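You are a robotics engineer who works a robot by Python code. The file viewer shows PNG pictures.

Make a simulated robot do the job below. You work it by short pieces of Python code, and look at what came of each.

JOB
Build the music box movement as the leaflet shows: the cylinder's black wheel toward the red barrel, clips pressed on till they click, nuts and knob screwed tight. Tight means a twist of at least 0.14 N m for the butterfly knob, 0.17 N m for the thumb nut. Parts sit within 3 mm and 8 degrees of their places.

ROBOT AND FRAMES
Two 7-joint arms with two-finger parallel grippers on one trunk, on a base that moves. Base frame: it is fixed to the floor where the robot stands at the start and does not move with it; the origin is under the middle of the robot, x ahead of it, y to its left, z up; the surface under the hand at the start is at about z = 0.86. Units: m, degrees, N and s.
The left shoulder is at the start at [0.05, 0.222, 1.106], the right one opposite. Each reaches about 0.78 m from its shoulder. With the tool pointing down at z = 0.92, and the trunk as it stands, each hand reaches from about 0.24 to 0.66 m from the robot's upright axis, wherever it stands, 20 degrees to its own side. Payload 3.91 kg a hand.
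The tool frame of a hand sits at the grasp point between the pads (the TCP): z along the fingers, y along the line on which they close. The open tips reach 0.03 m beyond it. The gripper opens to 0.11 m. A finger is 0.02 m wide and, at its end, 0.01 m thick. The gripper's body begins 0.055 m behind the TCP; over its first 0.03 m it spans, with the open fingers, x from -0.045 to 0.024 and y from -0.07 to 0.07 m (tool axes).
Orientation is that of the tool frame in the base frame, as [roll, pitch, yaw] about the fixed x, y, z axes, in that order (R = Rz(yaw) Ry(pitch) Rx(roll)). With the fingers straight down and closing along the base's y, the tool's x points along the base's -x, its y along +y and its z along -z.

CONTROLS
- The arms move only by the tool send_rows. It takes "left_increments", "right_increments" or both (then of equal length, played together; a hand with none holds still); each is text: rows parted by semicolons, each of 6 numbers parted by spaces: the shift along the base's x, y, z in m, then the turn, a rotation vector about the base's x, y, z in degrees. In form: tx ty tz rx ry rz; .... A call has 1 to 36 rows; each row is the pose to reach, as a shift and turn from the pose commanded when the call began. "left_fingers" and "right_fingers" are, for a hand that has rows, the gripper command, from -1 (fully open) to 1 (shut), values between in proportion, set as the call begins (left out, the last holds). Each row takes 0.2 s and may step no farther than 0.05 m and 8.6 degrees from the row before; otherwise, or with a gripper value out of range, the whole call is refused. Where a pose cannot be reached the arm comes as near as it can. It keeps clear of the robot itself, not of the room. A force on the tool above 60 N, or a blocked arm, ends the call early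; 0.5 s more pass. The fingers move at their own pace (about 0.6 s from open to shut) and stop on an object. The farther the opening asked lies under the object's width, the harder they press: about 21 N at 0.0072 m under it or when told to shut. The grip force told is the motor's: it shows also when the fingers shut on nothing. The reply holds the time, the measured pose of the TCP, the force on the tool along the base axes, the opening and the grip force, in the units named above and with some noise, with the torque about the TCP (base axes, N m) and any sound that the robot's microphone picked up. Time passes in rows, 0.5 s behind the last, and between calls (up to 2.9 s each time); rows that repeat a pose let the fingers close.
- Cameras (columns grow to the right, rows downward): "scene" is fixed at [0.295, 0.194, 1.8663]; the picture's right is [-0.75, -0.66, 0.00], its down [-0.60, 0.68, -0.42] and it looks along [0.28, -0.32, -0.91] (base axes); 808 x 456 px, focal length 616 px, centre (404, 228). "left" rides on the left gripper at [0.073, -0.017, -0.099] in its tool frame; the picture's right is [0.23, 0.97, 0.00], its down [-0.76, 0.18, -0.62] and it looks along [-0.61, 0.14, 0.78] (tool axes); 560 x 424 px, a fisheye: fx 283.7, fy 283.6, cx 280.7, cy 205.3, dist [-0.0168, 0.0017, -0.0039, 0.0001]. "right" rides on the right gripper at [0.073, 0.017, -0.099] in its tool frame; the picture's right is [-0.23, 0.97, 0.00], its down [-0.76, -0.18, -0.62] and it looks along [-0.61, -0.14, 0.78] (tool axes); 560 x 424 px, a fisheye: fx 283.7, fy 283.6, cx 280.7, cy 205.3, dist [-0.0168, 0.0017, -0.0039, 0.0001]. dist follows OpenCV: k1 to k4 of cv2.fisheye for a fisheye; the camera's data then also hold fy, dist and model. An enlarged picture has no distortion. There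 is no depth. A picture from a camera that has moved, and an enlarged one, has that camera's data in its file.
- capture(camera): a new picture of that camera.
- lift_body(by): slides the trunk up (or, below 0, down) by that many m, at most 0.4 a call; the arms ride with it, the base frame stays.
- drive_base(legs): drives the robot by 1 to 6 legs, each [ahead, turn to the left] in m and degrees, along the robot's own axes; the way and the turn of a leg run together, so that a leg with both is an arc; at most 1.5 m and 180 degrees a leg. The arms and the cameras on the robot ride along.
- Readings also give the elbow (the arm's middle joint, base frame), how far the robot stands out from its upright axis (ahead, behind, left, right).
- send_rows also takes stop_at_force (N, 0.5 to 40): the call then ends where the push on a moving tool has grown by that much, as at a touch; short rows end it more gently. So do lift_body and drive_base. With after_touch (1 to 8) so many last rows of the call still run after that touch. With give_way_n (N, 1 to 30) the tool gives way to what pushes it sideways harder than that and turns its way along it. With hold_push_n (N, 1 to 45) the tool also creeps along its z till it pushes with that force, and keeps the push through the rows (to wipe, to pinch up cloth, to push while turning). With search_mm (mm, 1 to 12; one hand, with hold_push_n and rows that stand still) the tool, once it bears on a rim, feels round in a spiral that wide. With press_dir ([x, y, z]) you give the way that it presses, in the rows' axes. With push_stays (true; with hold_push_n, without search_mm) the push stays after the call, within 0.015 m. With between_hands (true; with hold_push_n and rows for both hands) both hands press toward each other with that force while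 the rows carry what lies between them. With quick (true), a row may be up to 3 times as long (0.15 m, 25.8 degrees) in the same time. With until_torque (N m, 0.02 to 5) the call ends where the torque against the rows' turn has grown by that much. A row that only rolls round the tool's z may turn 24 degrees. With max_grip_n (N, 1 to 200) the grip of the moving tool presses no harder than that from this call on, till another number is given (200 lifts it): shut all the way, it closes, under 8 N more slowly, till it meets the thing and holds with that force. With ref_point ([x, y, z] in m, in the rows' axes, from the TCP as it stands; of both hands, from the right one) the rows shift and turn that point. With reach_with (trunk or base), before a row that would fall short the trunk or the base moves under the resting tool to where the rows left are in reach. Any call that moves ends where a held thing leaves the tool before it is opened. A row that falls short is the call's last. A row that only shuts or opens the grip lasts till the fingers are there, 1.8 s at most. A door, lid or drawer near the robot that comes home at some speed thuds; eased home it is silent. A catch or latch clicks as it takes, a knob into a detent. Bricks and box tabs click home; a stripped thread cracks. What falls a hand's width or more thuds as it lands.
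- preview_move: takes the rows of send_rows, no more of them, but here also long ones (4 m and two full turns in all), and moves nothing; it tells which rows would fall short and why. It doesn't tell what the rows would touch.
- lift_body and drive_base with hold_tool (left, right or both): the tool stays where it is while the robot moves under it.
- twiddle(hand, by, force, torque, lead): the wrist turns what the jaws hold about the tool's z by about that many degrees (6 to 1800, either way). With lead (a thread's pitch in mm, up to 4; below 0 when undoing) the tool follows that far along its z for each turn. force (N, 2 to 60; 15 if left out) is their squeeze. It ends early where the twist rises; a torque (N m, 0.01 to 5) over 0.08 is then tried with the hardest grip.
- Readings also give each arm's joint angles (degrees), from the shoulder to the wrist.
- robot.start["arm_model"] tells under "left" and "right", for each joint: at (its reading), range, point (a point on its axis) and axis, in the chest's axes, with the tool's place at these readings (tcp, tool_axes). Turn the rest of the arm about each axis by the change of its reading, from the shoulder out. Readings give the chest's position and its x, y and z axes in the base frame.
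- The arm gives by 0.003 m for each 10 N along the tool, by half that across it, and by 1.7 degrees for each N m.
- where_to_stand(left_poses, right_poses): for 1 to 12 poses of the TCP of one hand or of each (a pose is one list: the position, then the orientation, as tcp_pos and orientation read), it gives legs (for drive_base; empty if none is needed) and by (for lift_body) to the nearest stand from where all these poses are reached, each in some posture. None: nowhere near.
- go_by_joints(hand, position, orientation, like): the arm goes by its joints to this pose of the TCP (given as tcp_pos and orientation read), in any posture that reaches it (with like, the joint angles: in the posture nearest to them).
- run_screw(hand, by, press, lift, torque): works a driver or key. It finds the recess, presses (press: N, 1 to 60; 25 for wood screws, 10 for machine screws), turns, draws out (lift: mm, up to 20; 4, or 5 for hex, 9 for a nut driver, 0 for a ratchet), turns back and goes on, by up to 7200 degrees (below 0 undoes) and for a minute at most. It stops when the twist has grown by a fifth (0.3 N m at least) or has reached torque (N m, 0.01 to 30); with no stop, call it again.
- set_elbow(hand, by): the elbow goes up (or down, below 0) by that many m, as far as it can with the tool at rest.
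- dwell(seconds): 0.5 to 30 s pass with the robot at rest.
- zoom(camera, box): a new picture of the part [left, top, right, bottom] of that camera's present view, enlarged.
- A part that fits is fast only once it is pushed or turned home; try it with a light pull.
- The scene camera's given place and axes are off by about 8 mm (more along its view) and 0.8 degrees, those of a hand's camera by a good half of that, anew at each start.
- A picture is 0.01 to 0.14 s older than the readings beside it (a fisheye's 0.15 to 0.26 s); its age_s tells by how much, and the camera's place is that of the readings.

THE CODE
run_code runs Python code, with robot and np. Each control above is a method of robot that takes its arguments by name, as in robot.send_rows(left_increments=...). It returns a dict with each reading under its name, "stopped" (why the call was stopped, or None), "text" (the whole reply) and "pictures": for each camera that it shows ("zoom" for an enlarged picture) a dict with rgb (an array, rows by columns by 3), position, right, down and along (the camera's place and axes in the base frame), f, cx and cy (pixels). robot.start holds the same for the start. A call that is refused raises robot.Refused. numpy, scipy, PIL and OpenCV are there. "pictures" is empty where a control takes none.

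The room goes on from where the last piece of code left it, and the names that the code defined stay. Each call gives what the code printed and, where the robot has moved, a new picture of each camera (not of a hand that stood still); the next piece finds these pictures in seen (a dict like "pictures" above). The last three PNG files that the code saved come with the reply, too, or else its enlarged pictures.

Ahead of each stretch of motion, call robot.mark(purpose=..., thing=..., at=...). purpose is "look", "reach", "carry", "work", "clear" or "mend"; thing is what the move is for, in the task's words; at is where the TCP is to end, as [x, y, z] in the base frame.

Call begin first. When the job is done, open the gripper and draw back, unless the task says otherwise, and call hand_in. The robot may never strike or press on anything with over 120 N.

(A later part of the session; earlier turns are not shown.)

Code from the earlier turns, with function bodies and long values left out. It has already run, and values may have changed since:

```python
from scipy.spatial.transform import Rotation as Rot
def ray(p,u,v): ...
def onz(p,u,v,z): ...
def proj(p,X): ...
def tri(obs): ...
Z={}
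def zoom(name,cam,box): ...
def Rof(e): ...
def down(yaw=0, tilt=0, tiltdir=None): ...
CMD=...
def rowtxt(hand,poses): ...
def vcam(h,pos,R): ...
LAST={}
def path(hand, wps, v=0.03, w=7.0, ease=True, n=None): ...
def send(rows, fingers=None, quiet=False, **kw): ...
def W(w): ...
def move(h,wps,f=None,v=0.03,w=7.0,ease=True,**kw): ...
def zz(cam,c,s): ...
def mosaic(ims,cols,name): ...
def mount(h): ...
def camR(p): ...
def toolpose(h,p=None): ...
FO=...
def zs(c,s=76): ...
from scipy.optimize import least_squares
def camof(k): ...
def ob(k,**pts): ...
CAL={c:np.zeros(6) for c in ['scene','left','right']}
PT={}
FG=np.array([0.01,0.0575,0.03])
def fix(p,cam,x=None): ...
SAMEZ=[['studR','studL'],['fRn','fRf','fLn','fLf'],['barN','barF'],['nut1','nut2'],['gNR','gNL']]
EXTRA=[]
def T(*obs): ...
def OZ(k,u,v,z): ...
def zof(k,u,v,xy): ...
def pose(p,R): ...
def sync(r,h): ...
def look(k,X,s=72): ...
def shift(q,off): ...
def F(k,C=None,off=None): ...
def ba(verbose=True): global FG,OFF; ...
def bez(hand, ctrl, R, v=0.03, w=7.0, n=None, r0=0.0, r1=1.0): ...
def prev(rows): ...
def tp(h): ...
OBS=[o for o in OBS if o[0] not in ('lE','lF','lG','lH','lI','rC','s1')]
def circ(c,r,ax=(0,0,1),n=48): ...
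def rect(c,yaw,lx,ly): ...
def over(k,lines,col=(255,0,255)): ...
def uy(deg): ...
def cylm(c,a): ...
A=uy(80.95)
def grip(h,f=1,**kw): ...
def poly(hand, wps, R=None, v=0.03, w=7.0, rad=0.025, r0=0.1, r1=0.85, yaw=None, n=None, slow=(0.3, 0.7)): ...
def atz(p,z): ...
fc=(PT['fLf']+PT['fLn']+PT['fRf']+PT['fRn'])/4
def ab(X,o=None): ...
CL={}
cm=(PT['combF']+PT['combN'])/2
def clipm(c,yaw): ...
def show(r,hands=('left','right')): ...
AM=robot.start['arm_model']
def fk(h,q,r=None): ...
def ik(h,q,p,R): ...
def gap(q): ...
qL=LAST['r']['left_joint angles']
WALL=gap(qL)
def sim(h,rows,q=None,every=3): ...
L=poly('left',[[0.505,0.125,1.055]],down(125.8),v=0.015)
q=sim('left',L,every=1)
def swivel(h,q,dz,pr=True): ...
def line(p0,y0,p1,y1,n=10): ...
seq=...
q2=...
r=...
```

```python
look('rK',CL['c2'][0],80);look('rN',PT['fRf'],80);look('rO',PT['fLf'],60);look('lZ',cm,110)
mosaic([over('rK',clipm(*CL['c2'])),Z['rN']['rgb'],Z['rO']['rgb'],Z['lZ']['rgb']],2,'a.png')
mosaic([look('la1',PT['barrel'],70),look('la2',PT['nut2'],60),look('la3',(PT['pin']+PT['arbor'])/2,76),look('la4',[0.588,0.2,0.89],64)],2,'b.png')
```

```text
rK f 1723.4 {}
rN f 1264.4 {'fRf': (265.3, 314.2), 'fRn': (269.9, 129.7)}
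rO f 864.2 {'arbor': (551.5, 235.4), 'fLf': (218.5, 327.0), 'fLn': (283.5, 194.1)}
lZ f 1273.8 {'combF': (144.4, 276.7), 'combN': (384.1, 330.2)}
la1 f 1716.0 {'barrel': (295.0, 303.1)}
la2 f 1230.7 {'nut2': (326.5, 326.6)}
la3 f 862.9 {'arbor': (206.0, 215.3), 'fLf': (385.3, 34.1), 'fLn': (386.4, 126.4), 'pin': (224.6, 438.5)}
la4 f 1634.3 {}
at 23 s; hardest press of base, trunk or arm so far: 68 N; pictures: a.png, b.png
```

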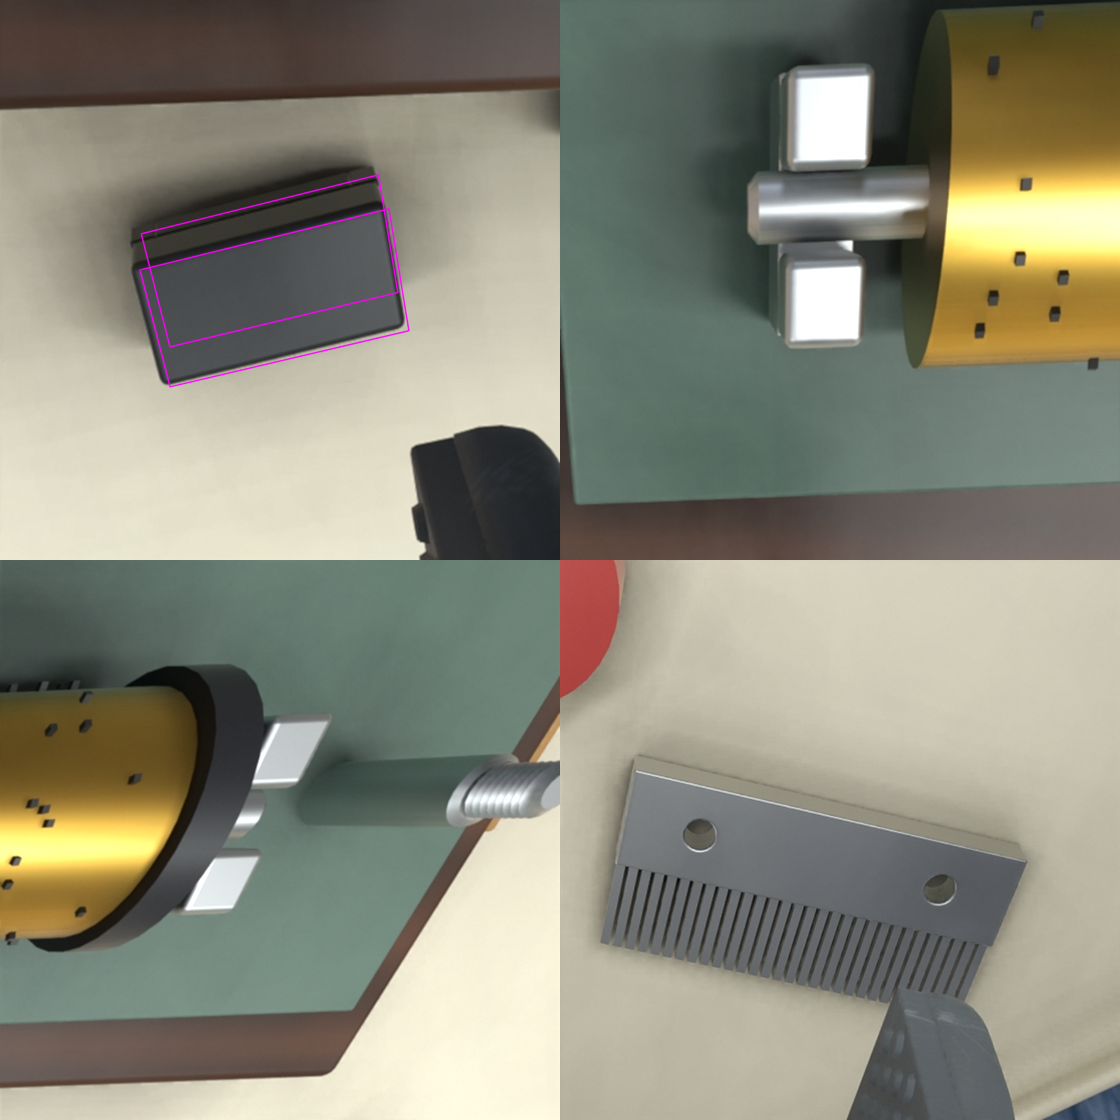

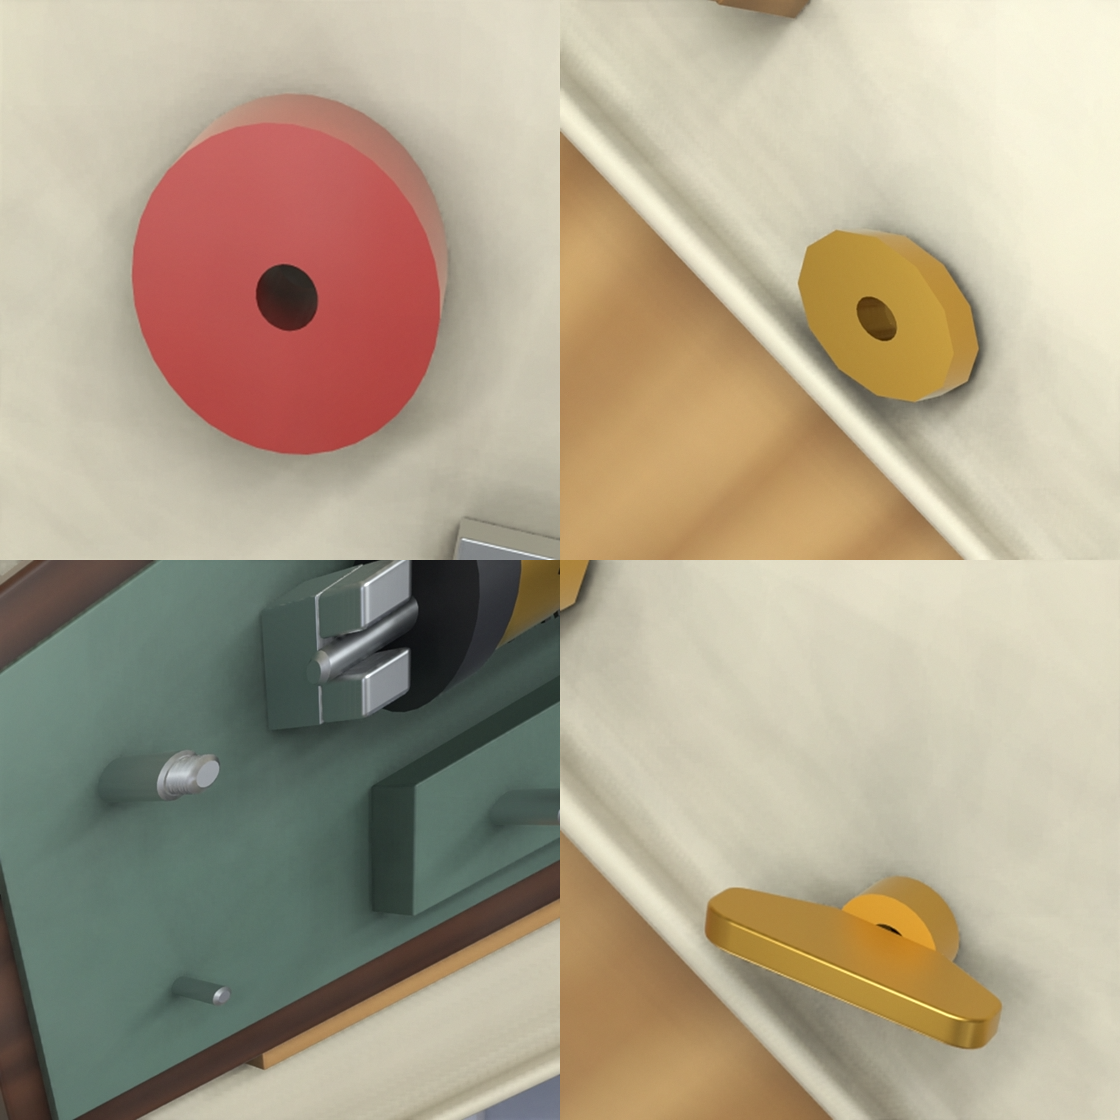

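```python
ob('rN',fRn=(270,116.5),fRf=(264.5,301.5));ob('rO',fLn=(291,191),fLf=(224,322));ob('lZ',combF=(139.5,274.5),combN=(379,329))
ob('la1',barrel=(287,297));ob('la2',nut2=(316,319));ob('la3',arbor=(208,212),fLf=(386,31),fLn=(387,123),pin=(225,436))
ob('lT3',fRf=(177,298),fRn=(370,355));ob('lU3',studR=(261,344));ob('rJ3',fRf=(202,394),fRn=(254,255))
def vid(k): return None if camof(k)=='scene' else (camof(k),)+tuple(np.round(Z[k]['position'],4))
VE={}
def F(k,C=None,ve=None):
    q=fix(Z[k],camof(k),None if C is None else C[camof(k)]);e=(VE if ve is None else ve).get(vid(k))
    if e is not None:
        q['position']=q['position']+e[:3];R=Rot.from_rotvec(e[3:])
        for a in ['right','down','along']: q[a]=R.apply(q[a])
    return q
STATIC={vid('lA'),vid('r1')}
def ba(verbose=True):
    global FG,fc
    names=sorted(set(o[1] for o in OBS));cams=['scene','left','right'];keys=sorted(set(o[0] for o in OBS));vs=sorted(set(vid(k) for k in keys)-{None})
    for n in names:
        if n not in PT: PT[n]=tri([(F(k),u,v) for k,m,u,v in OBS if m==n])[0]
    n0=21+3*len(names)
    x0=np.r_[np.concatenate([CAL[c] for c in cams]),FG,np.concatenate([PT[n] for n in names]),np.concatenate([VE.get(v,np.zeros(6)) for v in vs])]
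    def loc(k,u,v):
        d=np.array([(u-Z[k]['cx'])/Z[k]['f'],(v-Z[k]['cy'])/Z[k]['f'],1]);return d/np.linalg.norm(d)
    D=np.array([loc(k,u,v) for k,n,u,v in OBS]);M=np.array([camR(Z[o[0]]) for o in OBS]);P0=np.array([Z[o[0]]['position'] for o in OBS]);ff=np.array([Z[o[0]]['f'] for o in OBS])
    ci=np.array([cams.index(camof(o[0])) for o in OBS]);vi=np.array([vs.index(vid(o[0])) if vid(o[0]) else len(vs) for o in OBS]);pi=np.array([names.index(o[1]) for o in OBS])
    sv=np.array([[0.0001]*3+[0.0002]*3 if v in STATIC else [0.0005]*3+[0.001]*3 for v in vs])
    def res(x):
        C=x[:18].reshape(3,6);fg=x[18:21];PP=x[21:n0].reshape(-1,3);V=np.vstack([x[n0:].reshape(-1,6),np.zeros(6)])
        o=P0+np.einsum('nij,nj->ni',M,C[ci,:3])+V[vi,:3];d=Rot.from_rotvec(V[vi,3:]).apply(np.einsum('nij,nj->ni',M,Rot.from_rotvec(C[ci,3:]).apply(D)))
        e=PP[pi]-o;dist=(e*d).sum(1);r=list(((e-d*dist[:,None])/np.hypot(0.0001,dist*0.7/ff)[:,None]).ravel())
        for h,k,u,v,sx,sy in FO:
            t,Mm=mount(h);c=C[cams.index(h)];dd=Mm@Rot.from_rotvec(c[3:]).apply(loc(k,u,v));e=fg*[sx,sy,1]-(t+Mm@c[:3]);r+=list((e-dd*(e@dd))/0.0002)
        for i,c in enumerate(cams): r+=list(C[i][:3]/(0.008 if c=='scene' else 0.003))+list(C[i][3:]/np.radians(0.7 if c=='scene' else 0.4))
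        r+=list((fg-[0.01,0.056,0.029])/[0.001,0.001,0.002])+list((V[:-1]/sv).ravel())
        P=dict(zip(names,PP))
        for g in SAMEZ:
            zz_=np.array([P[n][2] for n in g if n in P]);r+=list((zz_-zz_.mean())/0.0001)
        for f in EXTRA: r+=list(np.atleast_1d(f(P)))
        return np.array(r)
    s=least_squares(res,x0,x_scale=0.001);x=s.x;sd=np.sqrt(np.diag(np.linalg.inv(s.jac.T@s.jac)))
    for i,c in enumerate(cams):
        CAL[c]=x[6*i:6*i+6];print(c,(CAL[c][:3]*1000).round(2),np.degrees(CAL[c][3:]).round(2),'sd',(sd[6*i:6*i+3]*1000).round(2))
    FG=x[18:21]
    for i,v in enumerate(vs): VE[v]=x[n0+6*i:n0+6*i+6]
    for i,n in enumerate(names):
        PT[n]=x[21+3*i:24+3*i]
        if verbose: print(n,PT[n],(sd[21+3*i:24+3*i]*1000).round(1))
    rr=np.linalg.norm(s.fun[:3*len(OBS)].reshape(-1,3),axis=1);fc=(PT['fLf']+PT['fLn']+PT['fRf']+PT['fRn'])/4
    print('FG',FG,'rms',np.sqrt((rr**2).mean()).round(2),'worst',[(OBS[i][:2],float(rr[i].round(1))) for i in np.argsort(-rr)[:5]])
    print('dists',[float(round(np.linalg.norm(PT[a]-PT[b])*1000,2)) for a,b in [('studR','studL'),('barN','barF'),('combN','combF'),('fRn','fLn'),('fRn','fRf')]])
    if verbose: print([(v[0][0],(VE[v][:3]*1000).round(1).tolist()) for v in vs])
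ba()
print([OZ('rK',*uv,0.8827) for uv in [(131,263),(383,201),(406,327),(161,386)]])
print(np.mean([OZ('rK',*uv,0.8827) for uv in [(131,263),(383,201),(406,327),(161,386)]],axis=0))
```

```text
scene [ 7.81 -8.35 -0.37] [-0.47 -0.44 -0.05] sd [2.3  2.21 0.95]
left [0.77 0.18 4.23] [-0.11  0.41 -0.25] sd [0.19 0.51 0.61]
right [2.18 1.45 3.82] [-0.04  0.25  0.15] sd [0.22 0.52 0.59]
arbor [ 0.4757 -0.0285  0.9268] [0.3 0.2 0.8]
barF [ 0.5986 -0.2646  0.8791] [0.5 0.4 0.9]
barN [ 0.5425 -0.2644  0.8791] [0.4 0.3 0.9]
barrel [0.5383 0.1428 0.8955] [0.3 0.2 0.8]
combF [0.4748 0.1508 0.8802] [0.3 0.2 0.8]
combN [0.4294 0.1185 0.8802] [0.3 0.2 0.8]
fLf [ 0.4793 -0.0634  0.921 ] [0.3 0.2 0.7]
fLn [ 0.4649 -0.0612  0.921 ] [0.3 0.2 0.7]
fRf [ 0.4609 -0.1781  0.921 ] [0.3 0.2 0.7]
fRn [ 0.4465 -0.1759  0.921 ] [0.3 0.2 0.7]
fan [0.6312 0.1089 0.8957] [0.3 0.3 0.8]
gNL [0.4087 0.0087 0.8935] [0.3 0.3 0.9]
gNR [ 0.3762 -0.1934  0.8935] [0.3 0.3 0.9]
nut1 [0.5644 0.0253 0.8847] [0.3 0.2 0.8]
nut2 [0.6484 0.2054 0.8849] [0.3 0.3 0.8]
pin [ 0.423  -0.027   0.9117] [0.3 0.2 0.8]
restRf [0.6791 0.0601 0.8989] [0.3 0.3 1.1]
restRn [0.6647 0.0622 0.8979] [0.3 0.3 1.1]
studL [ 0.4186 -0.0862  0.9337] [0.3 0.2 0.8]
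studR [ 0.4098 -0.1413  0.9337] [0.3 0.2 0.8]
FG [0.0096 0.0554 0.0258] rms 0.82 worst [(('lfa', 'fLn'), 2.1), (('sD', 'fRn'), 1.9), (('lB', 'nut2'), 1.7), (('lU', 'studR'), 1.6), (('lU3', 'studR'), 1.5)]
dists [55.79, 56.14, 55.79, 116.14, 14.51]
[('l', [0.0, 0.0, 0.0]), ('l', [0.6, -0.9, -1.4]), ('l', [0.0, 0.6, 1.3]), ('l', [-0.7, -0.3, -0.7]), ('l', [0.1, -0.4, -0.0]), ('l', [-0.4, 0.0, -0.0]), ('r', [0.0, 0.0, 0.0]), ('r', [-0.3, 0.4, 0.6]), ('r', [-0.3, -0.1, -0.0]), ('r', [-0.3, -0.2, -0.2]), ('r', [-0.5, 0.0, -0.2]), ('r', [0.4, 0.1, -0.6])]
[array([ 0.5104, -0.207 ,  0.8827]), array([ 0.5091, -0.1789,  0.8827]), array([ 0.5235, -0.178 ,  0.8827]), array([ 0.525 , -0.2066,  0.8827])]
[ 0.517  -0.1926  0.8827]
at 23 s; hardest press of base, trunk or arm so far: 68 N; pictures: none, as the robot has not moved
```

```python
sync(None,'right');sync(None,'left')
CL['c2']=(np.array([0.5169,-0.1924,0.8837]),2.9)
g=atz(CL['c2'][0],0.9008)+0.001*uy(2.9)
robot.mark(purpose='reach',thing='clip',at=list(g))
r=send({'right':poly('right',[atz(g,0.945),g],down(2.9),v=0.018,r0=0,r1=0.5,slow=(0.2,0.6))});t,R=tp('right')
look('rP',CL['c2'][0],150);mosaic([over('rP',clipm(*CL['c2']))],1,'a.png')
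```

```text
t 25.2 stopped: None | L elbow [0.3296, 0.3477, 1.2999] wall gap 0.063 | R elbow [0.3342, -0.4163, 1.1089] gap 0.206 chest z 1.1084
  right pos [0.517, -0.1942, 0.9008] ori [179.8, 0.0, -177.2] F [-0.8, -0.9, 0.4] T [0.02, 0.02, -0.01] w 0.0456 g 0.0 q [90.2, 38.0, -93.5, 98.1, -90.1, 86.5, -127.8]
  > right joints allow a turn about the tool's z of: [300.0, -40.0]
  > hardest press of base, trunk or arm so far: 68 N
  > stops so far: 2
right true [ 0.517  -0.1936  0.9001] yaw,ry,rx [2.6  0.14 0.33] cmd err mm [-0.87 -1.22 -0.66] [ 0.33  0.14 -0.3 ]
rP f 978.2 {}
at 25 s; hardest press of base, trunk or arm so far: 68 N; pictures: scene, right, a.png
```

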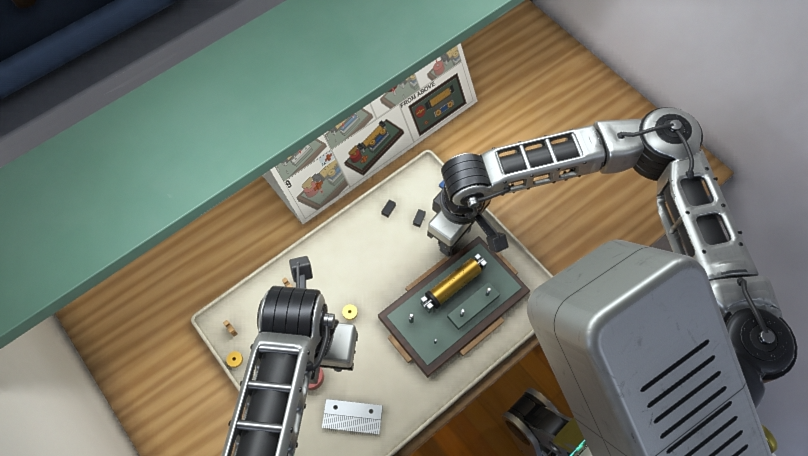

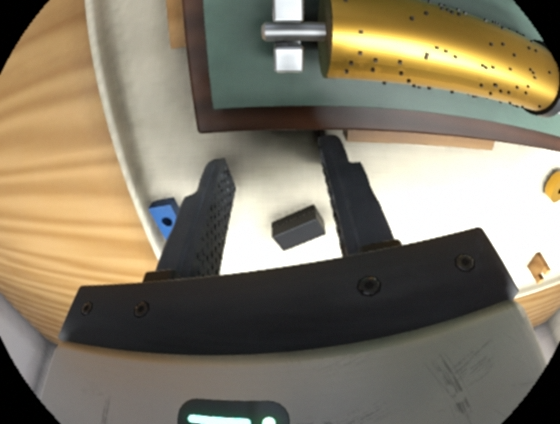

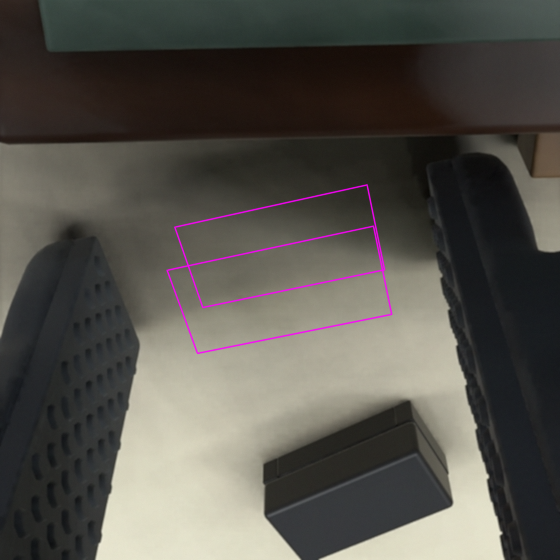

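```python
print(LAST['r']['text'])
X=onz(fix(seen['scene'],'scene'),419,217,0.8837);print(X)
a=look('rQ',X,80);b=look('rR',PT['barN'],70)
mosaic([a,b],2,'a.png')
mosaic([look('sI',X,80),look('sJ',PT['nut1'],140),look('sK',PT['studL'],120),look('sL',cm,100)],2,'b.png')
```

```text
time_s: 25.2
left_tcp_pos: [0.5055, 0.1263, 1.0528]
left_orientation: [179.9, 0.2, -54.7]
left_contact_force: [-0.2, 0.3, 0.4]
left_torque: [0.0, -0.01, -0.01]
left_width: 0.0401
left_grasp_force: 0.1
left_joint angles: [141.8, 32.5, -132.1, 103.1, -49.9, 75.7, -0.6]
left_elbow: [0.3296, 0.3477, 1.2999]
right_tcp_pos: [0.517, -0.1942, 0.9008]
right_orientation: [179.8, 0.0, -177.2]
right_contact_force: [-0.8, -0.9, 0.4]
right_torque: [0.02, 0.02, -0.01]
right_width: 0.0456
right_grasp_force: 0.0
right_joint angles: [90.2, 38.0, -93.5, 98.1, -90.1, 86.5, -127.8]
right_elbow: [0.3342, -0.4163, 1.1089]
right joints allow a turn about the tool's z of: [300.0, -40.0]
trunk travel left (down, up): [-0.35, 0.133]
robot x, y, heading: [0.0769, -0.0039, -4.8]
stands out: [0.504, 0.293, 0.442, 0.452]
chest position: [0.0753, -0.0037, 1.1084]
chest axes: [[0.9961, -0.0886, 0.0], [0.0886, 0.9961, 0.0], [0.0, 0.0, 1.0]]
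hardest press of base, trunk or arm so far: 68 N
stops so far: 2
[ 0.5927 -0.1818  0.8837]
rQ f 1800.9 {}
rR f 1833.9 {'barN': (302.1, 268.1)}
sI f 3506.6 {'barF': (559.8, 49.0), 'barN': (695.5, 153.1), 'fRf': (738.7, 452.5)}
sJ f 2007.3 {'arbor': (603.9, 241.4), 'barrel': (271.1, 433.9), 'fLf': (645.1, 188.8), 'fLn': (664.3, 210.8), 'fan': (188.7, 258.1), 'gNL': (656.3, 405.3), 'nut1': (402.7, 229.5), 'nut2': (26.6, 384.0), 'pin': (683.3, 322.4), 'studL': (771.8, 226.8), 'restRf': (192.0, 127.0), 'restRn': (208.8, 148.3)}
sK f 2337.8 {'arbor': (210.0, 243.5), 'fLf': (258.1, 182.3), 'fLn': (280.4, 207.8), 'fRf': (462.2, 21.1), 'fRn': (484.7, 45.0), 'gNL': (271.1, 434.4), 'gNR': (628.0, 139.1), 'pin': (302.5, 337.8), 'studL': (405.5, 226.5), 'studR': (504.9, 145.3)}
sL f 2810.2 {'barrel': (202.0, 87.5), 'gNL': (741.3, 47.6), 'combF': (322.1, 238.3), 'combN': (483.8, 256.4)}
at 25 s; hardest press of base, trunk or arm so far: 68 N; pictures: a.png, b.png
```

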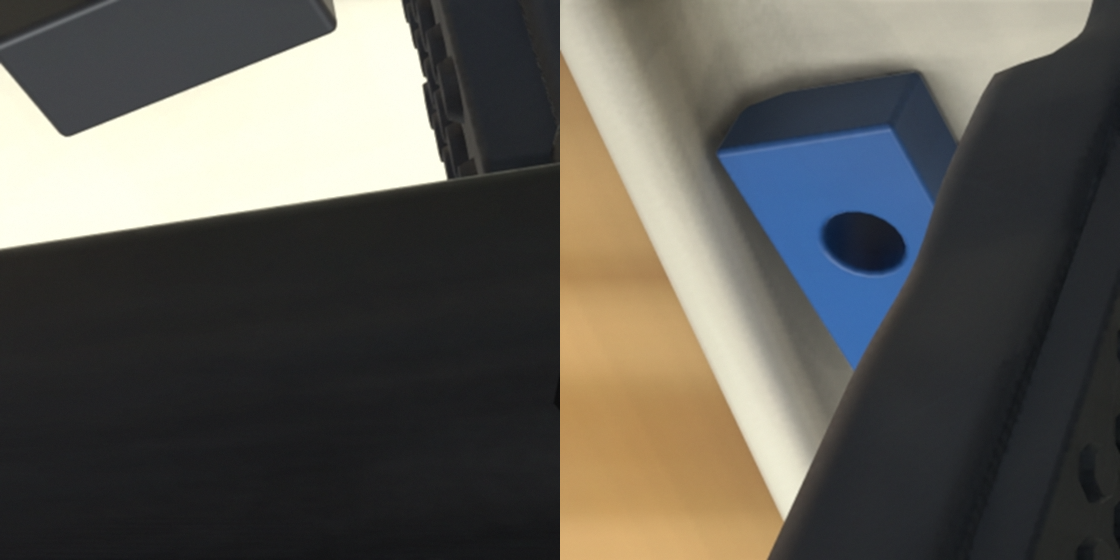

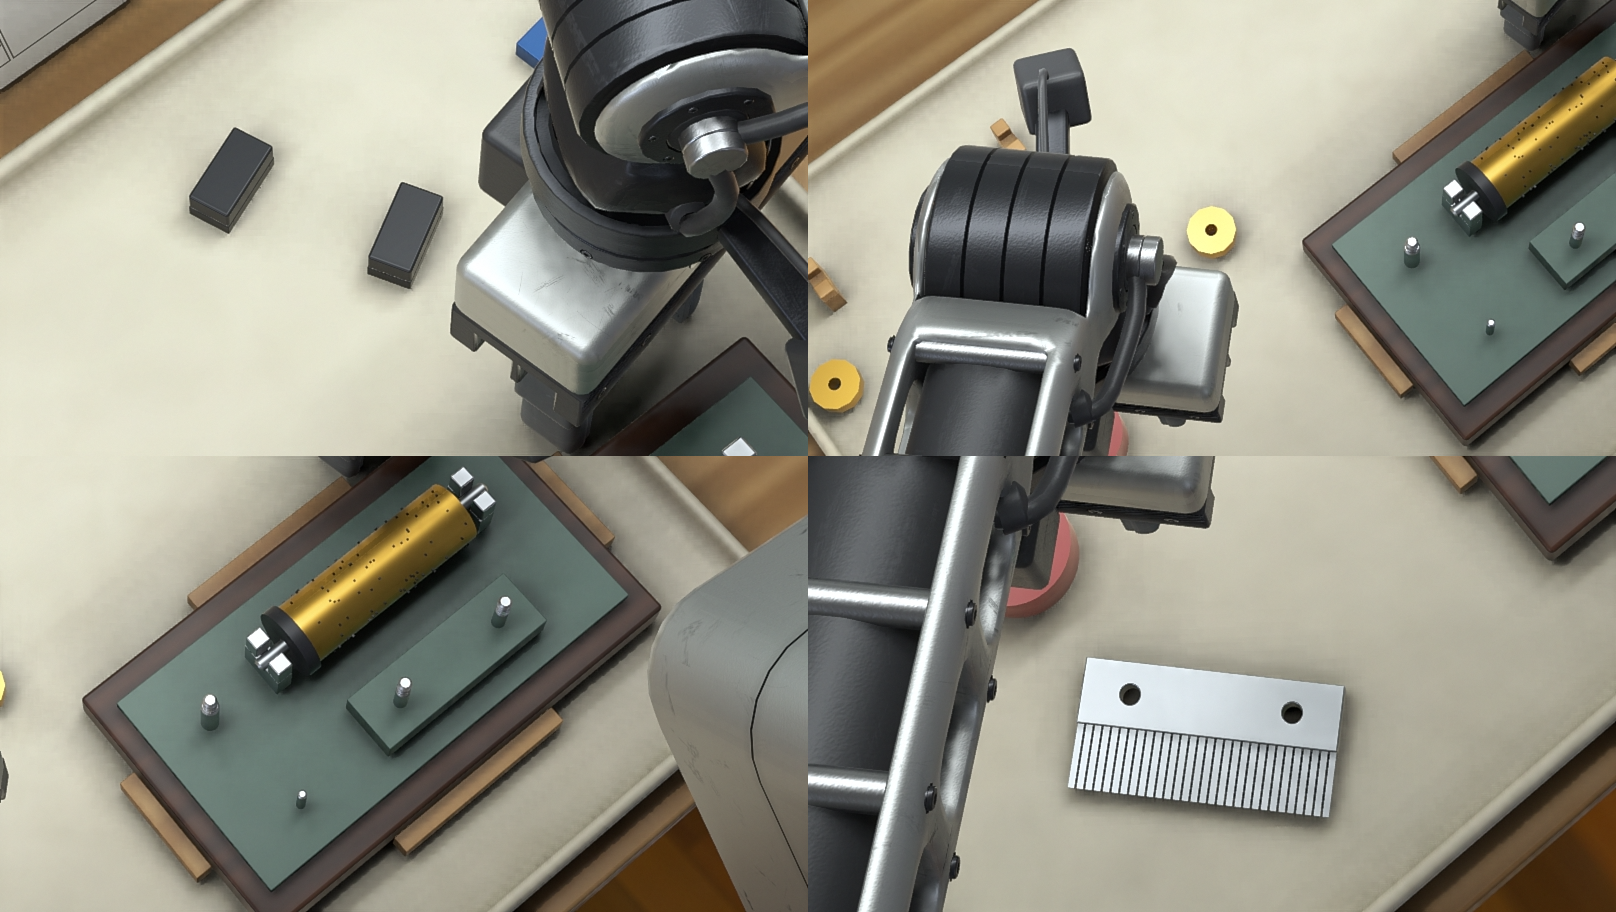

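```python
def cliprect(k,uvs,z=0.8837):
    X=np.array([OZ(k,*uv,z) for uv in uvs]);d=X[2]+X[3]-X[0]-X[1];out=(X.mean(0),float(np.degrees(np.arctan2(-d[0],d[1]))));print(out,np.linalg.norm(d)/2,np.linalg.norm(X[0]+X[3]-X[1]-X[2])/2);return out
c,y=cliprect('sI',[(402,182),(443,195),(410,273),(368,258)])
CMD['right'][0]=CMD['right'][0]+[-0.0005,-0.0008,-0.0004]
robot.mark(purpose='mend',thing='clip',at=list(atz(c,0.9005)))
r=send({'right':poly('right',[atz(CMD['right'][0],0.932),atz(c,0.932)],down(y),v=0.02,r0=0.2,r1=1,slow=(0.2,0.6))});t,R=tp('right')
look('rP',c,130);look('sI',c,80);mosaic([over('rP',clipm(c,y))],1,'a.png');mosaic([over('sI',clipm(c,y))],1,'b.png')
```

```text
(array([ 0.5926, -0.1825,  0.8837]), 19.753993852468632) 0.028647301254522643 0.013775889149208671
t 27.2 stopped: None | L elbow [0.3296, 0.3477, 1.2999] wall gap 0.063 | R elbow [0.3695, -0.3684, 1.119] gap 0.259 chest z 1.1084
  right pos [0.5927, -0.1818, 0.9333] ori [179.8, 0.0, -160.2] F [0.9, 0.0, -0.1] T [-0.03, 0.02, -0.01] w 0.0456 g 0.0 q [92.3, 26.2, -91.0, 74.8, -87.8, 90.5, -156.4]
  > right joints allow a turn about the tool's z of: [330.0, -10.0]
  > hardest press of base, trunk or arm so far: 68 N
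  > stops so far: 2
right true [ 0.5925 -0.1819  0.9324] yaw,ry,rx [19.7   0.13  0.22] cmd err mm [-0.11  0.68  0.37] [ 0.22  0.13 -0.05]
rP f 1109.2 {}
sI f 3506.6 {'barF': (559.8, 49.0), 'barN': (695.5, 153.1), 'fRf': (738.7, 452.5)}
at 27 s; hardest press of base, trunk or arm so far: 68 N; pictures: scene, right, a.png, b.png
```

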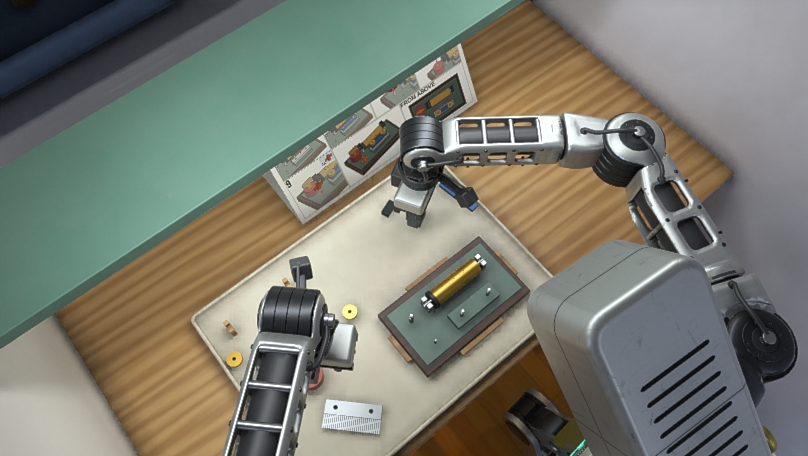

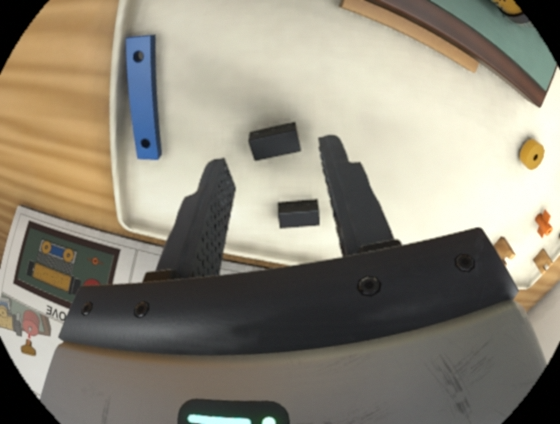

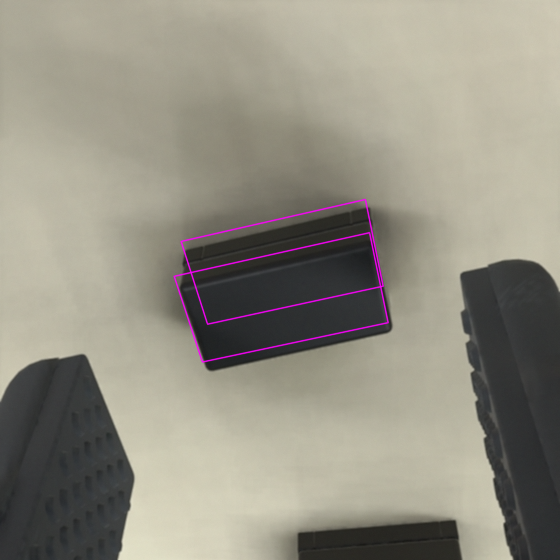

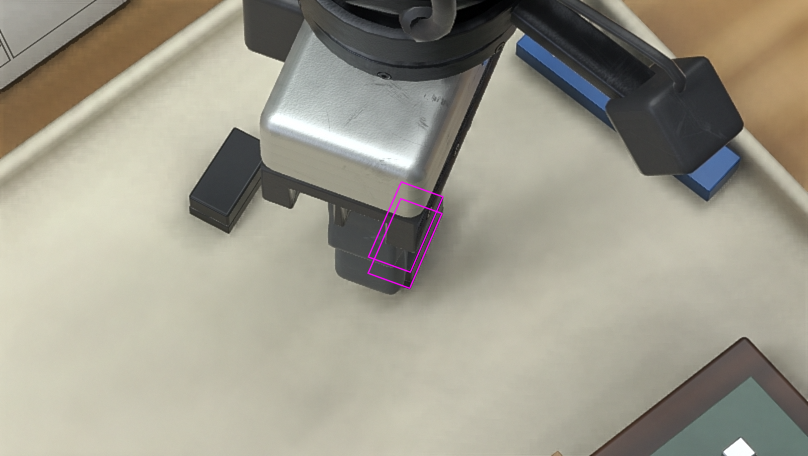

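```python
mosaic([look('rS',PT['barN'],76),look('rT',PT['barF'],70),look('rU',CL['c1'][0],70),look('rV',PT['nut1'],50)],2,'a.png')
g=atz(c,0.9003)+0.0015*uy(y)
robot.mark(purpose='reach',thing='clip',at=list(g))
r=send({'right':poly('right',[g],down(y),v=0.016,slow=(0.3,0.7))});tp('right')
q=robot.capture(camera='right')['pictures']['right'];u=proj(fix(q,'right'),c);px=q['rgb'][int(u[1]),int(u[0])];print(u,px)
if px.max()<90:
    r=grip('right');tp('right')
look('rW',c,110);mosaic([over('rW',clipm(c,y))],1,'b.png')
```

```text
rS f 1023.2 {'barN': (334.6, 333.0)}
rT f 1549.9 {'barF': (312.6, 302.8)}
rU f 2089.0 {}
rV f 987.0 {'nut1': (246.5, 299.1)}
t 28.2 stopped: None | L elbow [0.3296, 0.3477, 1.2999] wall gap 0.063 | R elbow [0.3729, -0.3677, 1.1034] gap 0.261 chest z 1.1084
  right pos [0.5956, -0.1822, 0.9007] ori [179.8, 0.1, -160.3] F [-0.3, 0.5, 0.0] T [-0.01, -0.01, 0.03] w 0.0456 g 0.0 q [89.3, 25.8, -92.2, 74.1, -89.8, 87.3, -156.7]
  > right joints allow a turn about the tool's z of: [330.0, -10.0]
  > hardest press of base, trunk or arm so far: 68 N
  > stops so far: 2
right true [ 0.5935 -0.1826  0.9008] yaw,ry,rx [19.7   0.07  0.28] cmd err mm [-0.53 -0.53  0.55] [ 0.28  0.07 -0.06]
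[274.8236 171.2768] [39 40 42]
t 29.0 stopped: None | L elbow [0.3296, 0.3477, 1.2999] wall gap 0.063 | R elbow [0.3729, -0.3677, 1.1034] gap 0.261 chest z 1.1084
  right pos [0.5957, -0.1821, 0.9007] ori [179.8, 0.1, -160.3] F [0.6, 0.2, -0.7] T [-0.01, 0.0, 0.0] w 0.0279 g 20.8 q [89.3, 25.8, -92.2, 74.0, -89.8, 87.2, -156.7]
  > right joints allow a turn about the tool's z of: [330.0, -10.0]
  > hardest press of base, trunk or arm so far: 68 N
  > stops so far: 2
right true [ 0.5936 -0.1824  0.9009] yaw,ry,rx [19.69  0.06  0.34] cmd err mm [-0.41 -0.34  0.57] [ 0.34  0.06 -0.07]
rW f 1372.8 {}
at 29 s; hardest press of base, trunk or arm so far: 68 N; pictures: scene, right, a.png, b.png
```

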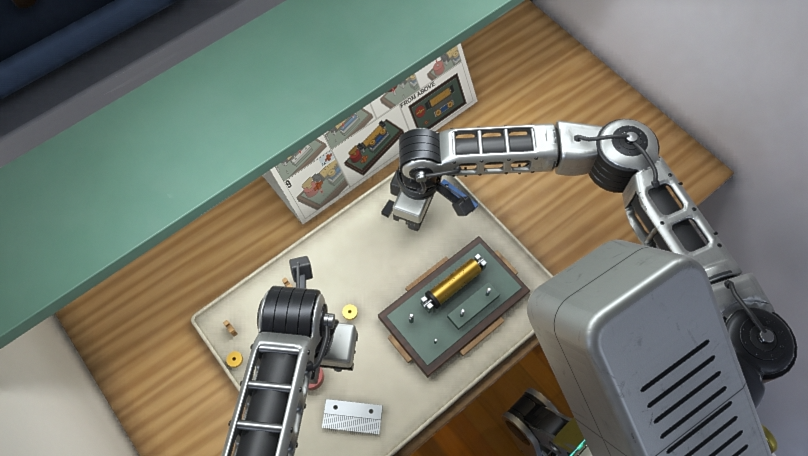

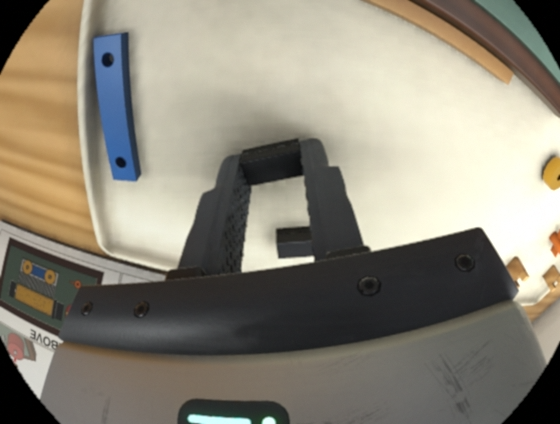

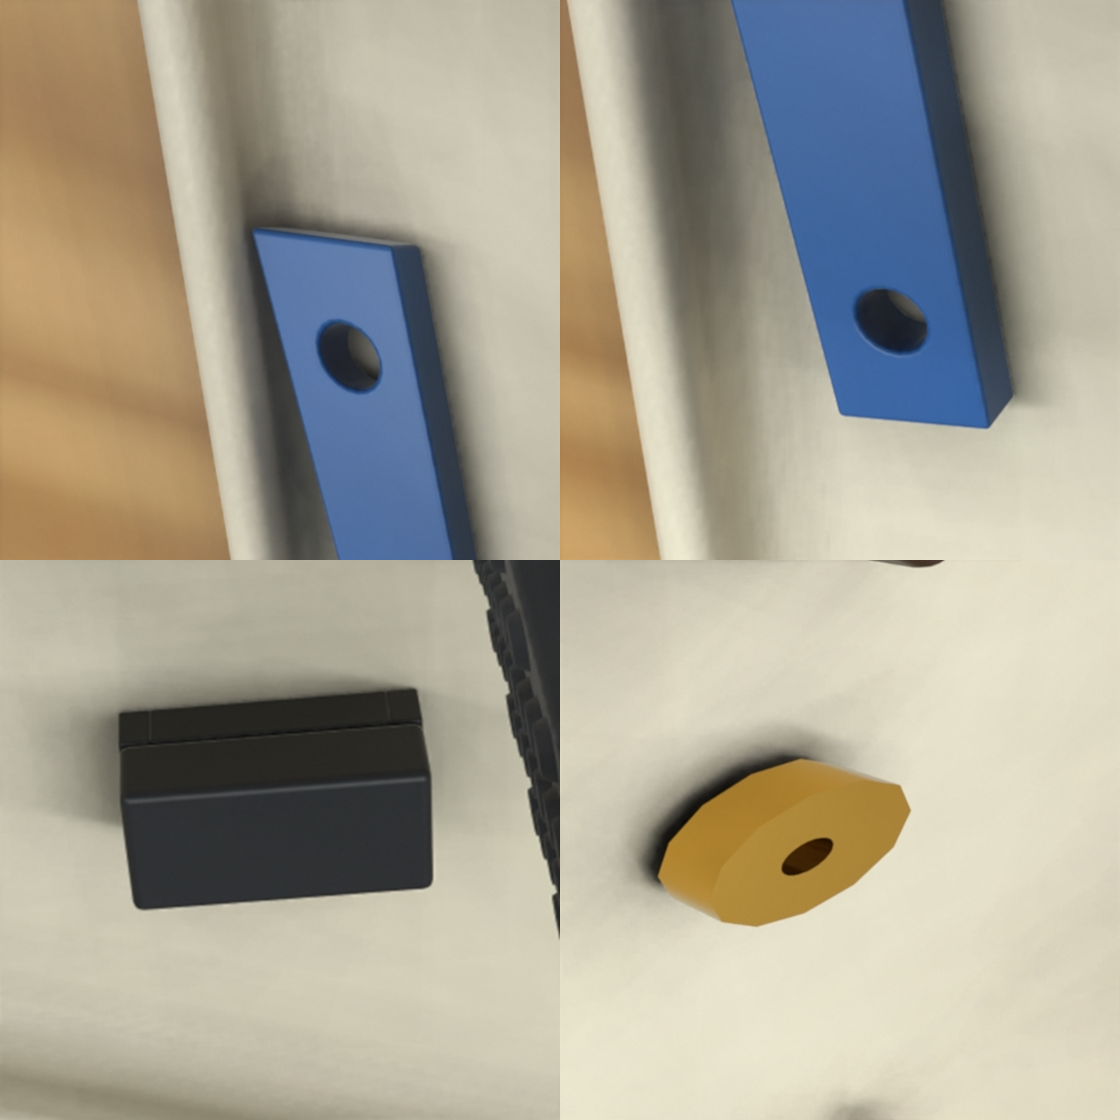

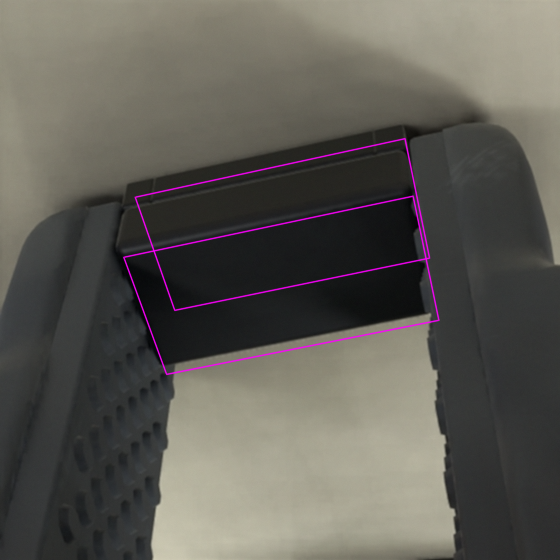

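```python
mosaic([look('rS2',PT['barN'],76),look('rT2',PT['barF'],70),look('rU2',PT['restRn'],50),look('rW2',c,90)],2,'a.png')
mosaic([look('la5',PT['barrel'],70),look('la6',PT['nut2'],60),look('la7',(PT['pin']+PT['arbor'])/2,76),look('la8',cm,110)],2,'b.png')
```

```text
rS2 f 887.8 {'barN': (341.7, 337.0)}
rT2 f 1464.9 {'barF': (311.8, 302.6)}
rU2 f 991.1 {'restRf': (163.8, 296.2), 'restRn': (233.4, 252.0)}
rW2 f 1699.1 {}
la5 f 1708.7 {'barrel': (294.5, 305.4)}
la6 f 1224.5 {'nut2': (325.0, 327.1)}
la7 f 862.9 {'arbor': (208.8, 215.3), 'fLf': (387.1, 34.2), 'fLn': (387.5, 126.2), 'pin': (225.4, 438.2)}
la8 f 1275.2 {'combF': (148.6, 274.1), 'combN': (387.9, 328.7)}
at 29 s; hardest press of base, trunk or arm so far: 68 N; pictures: a.png, b.png
```

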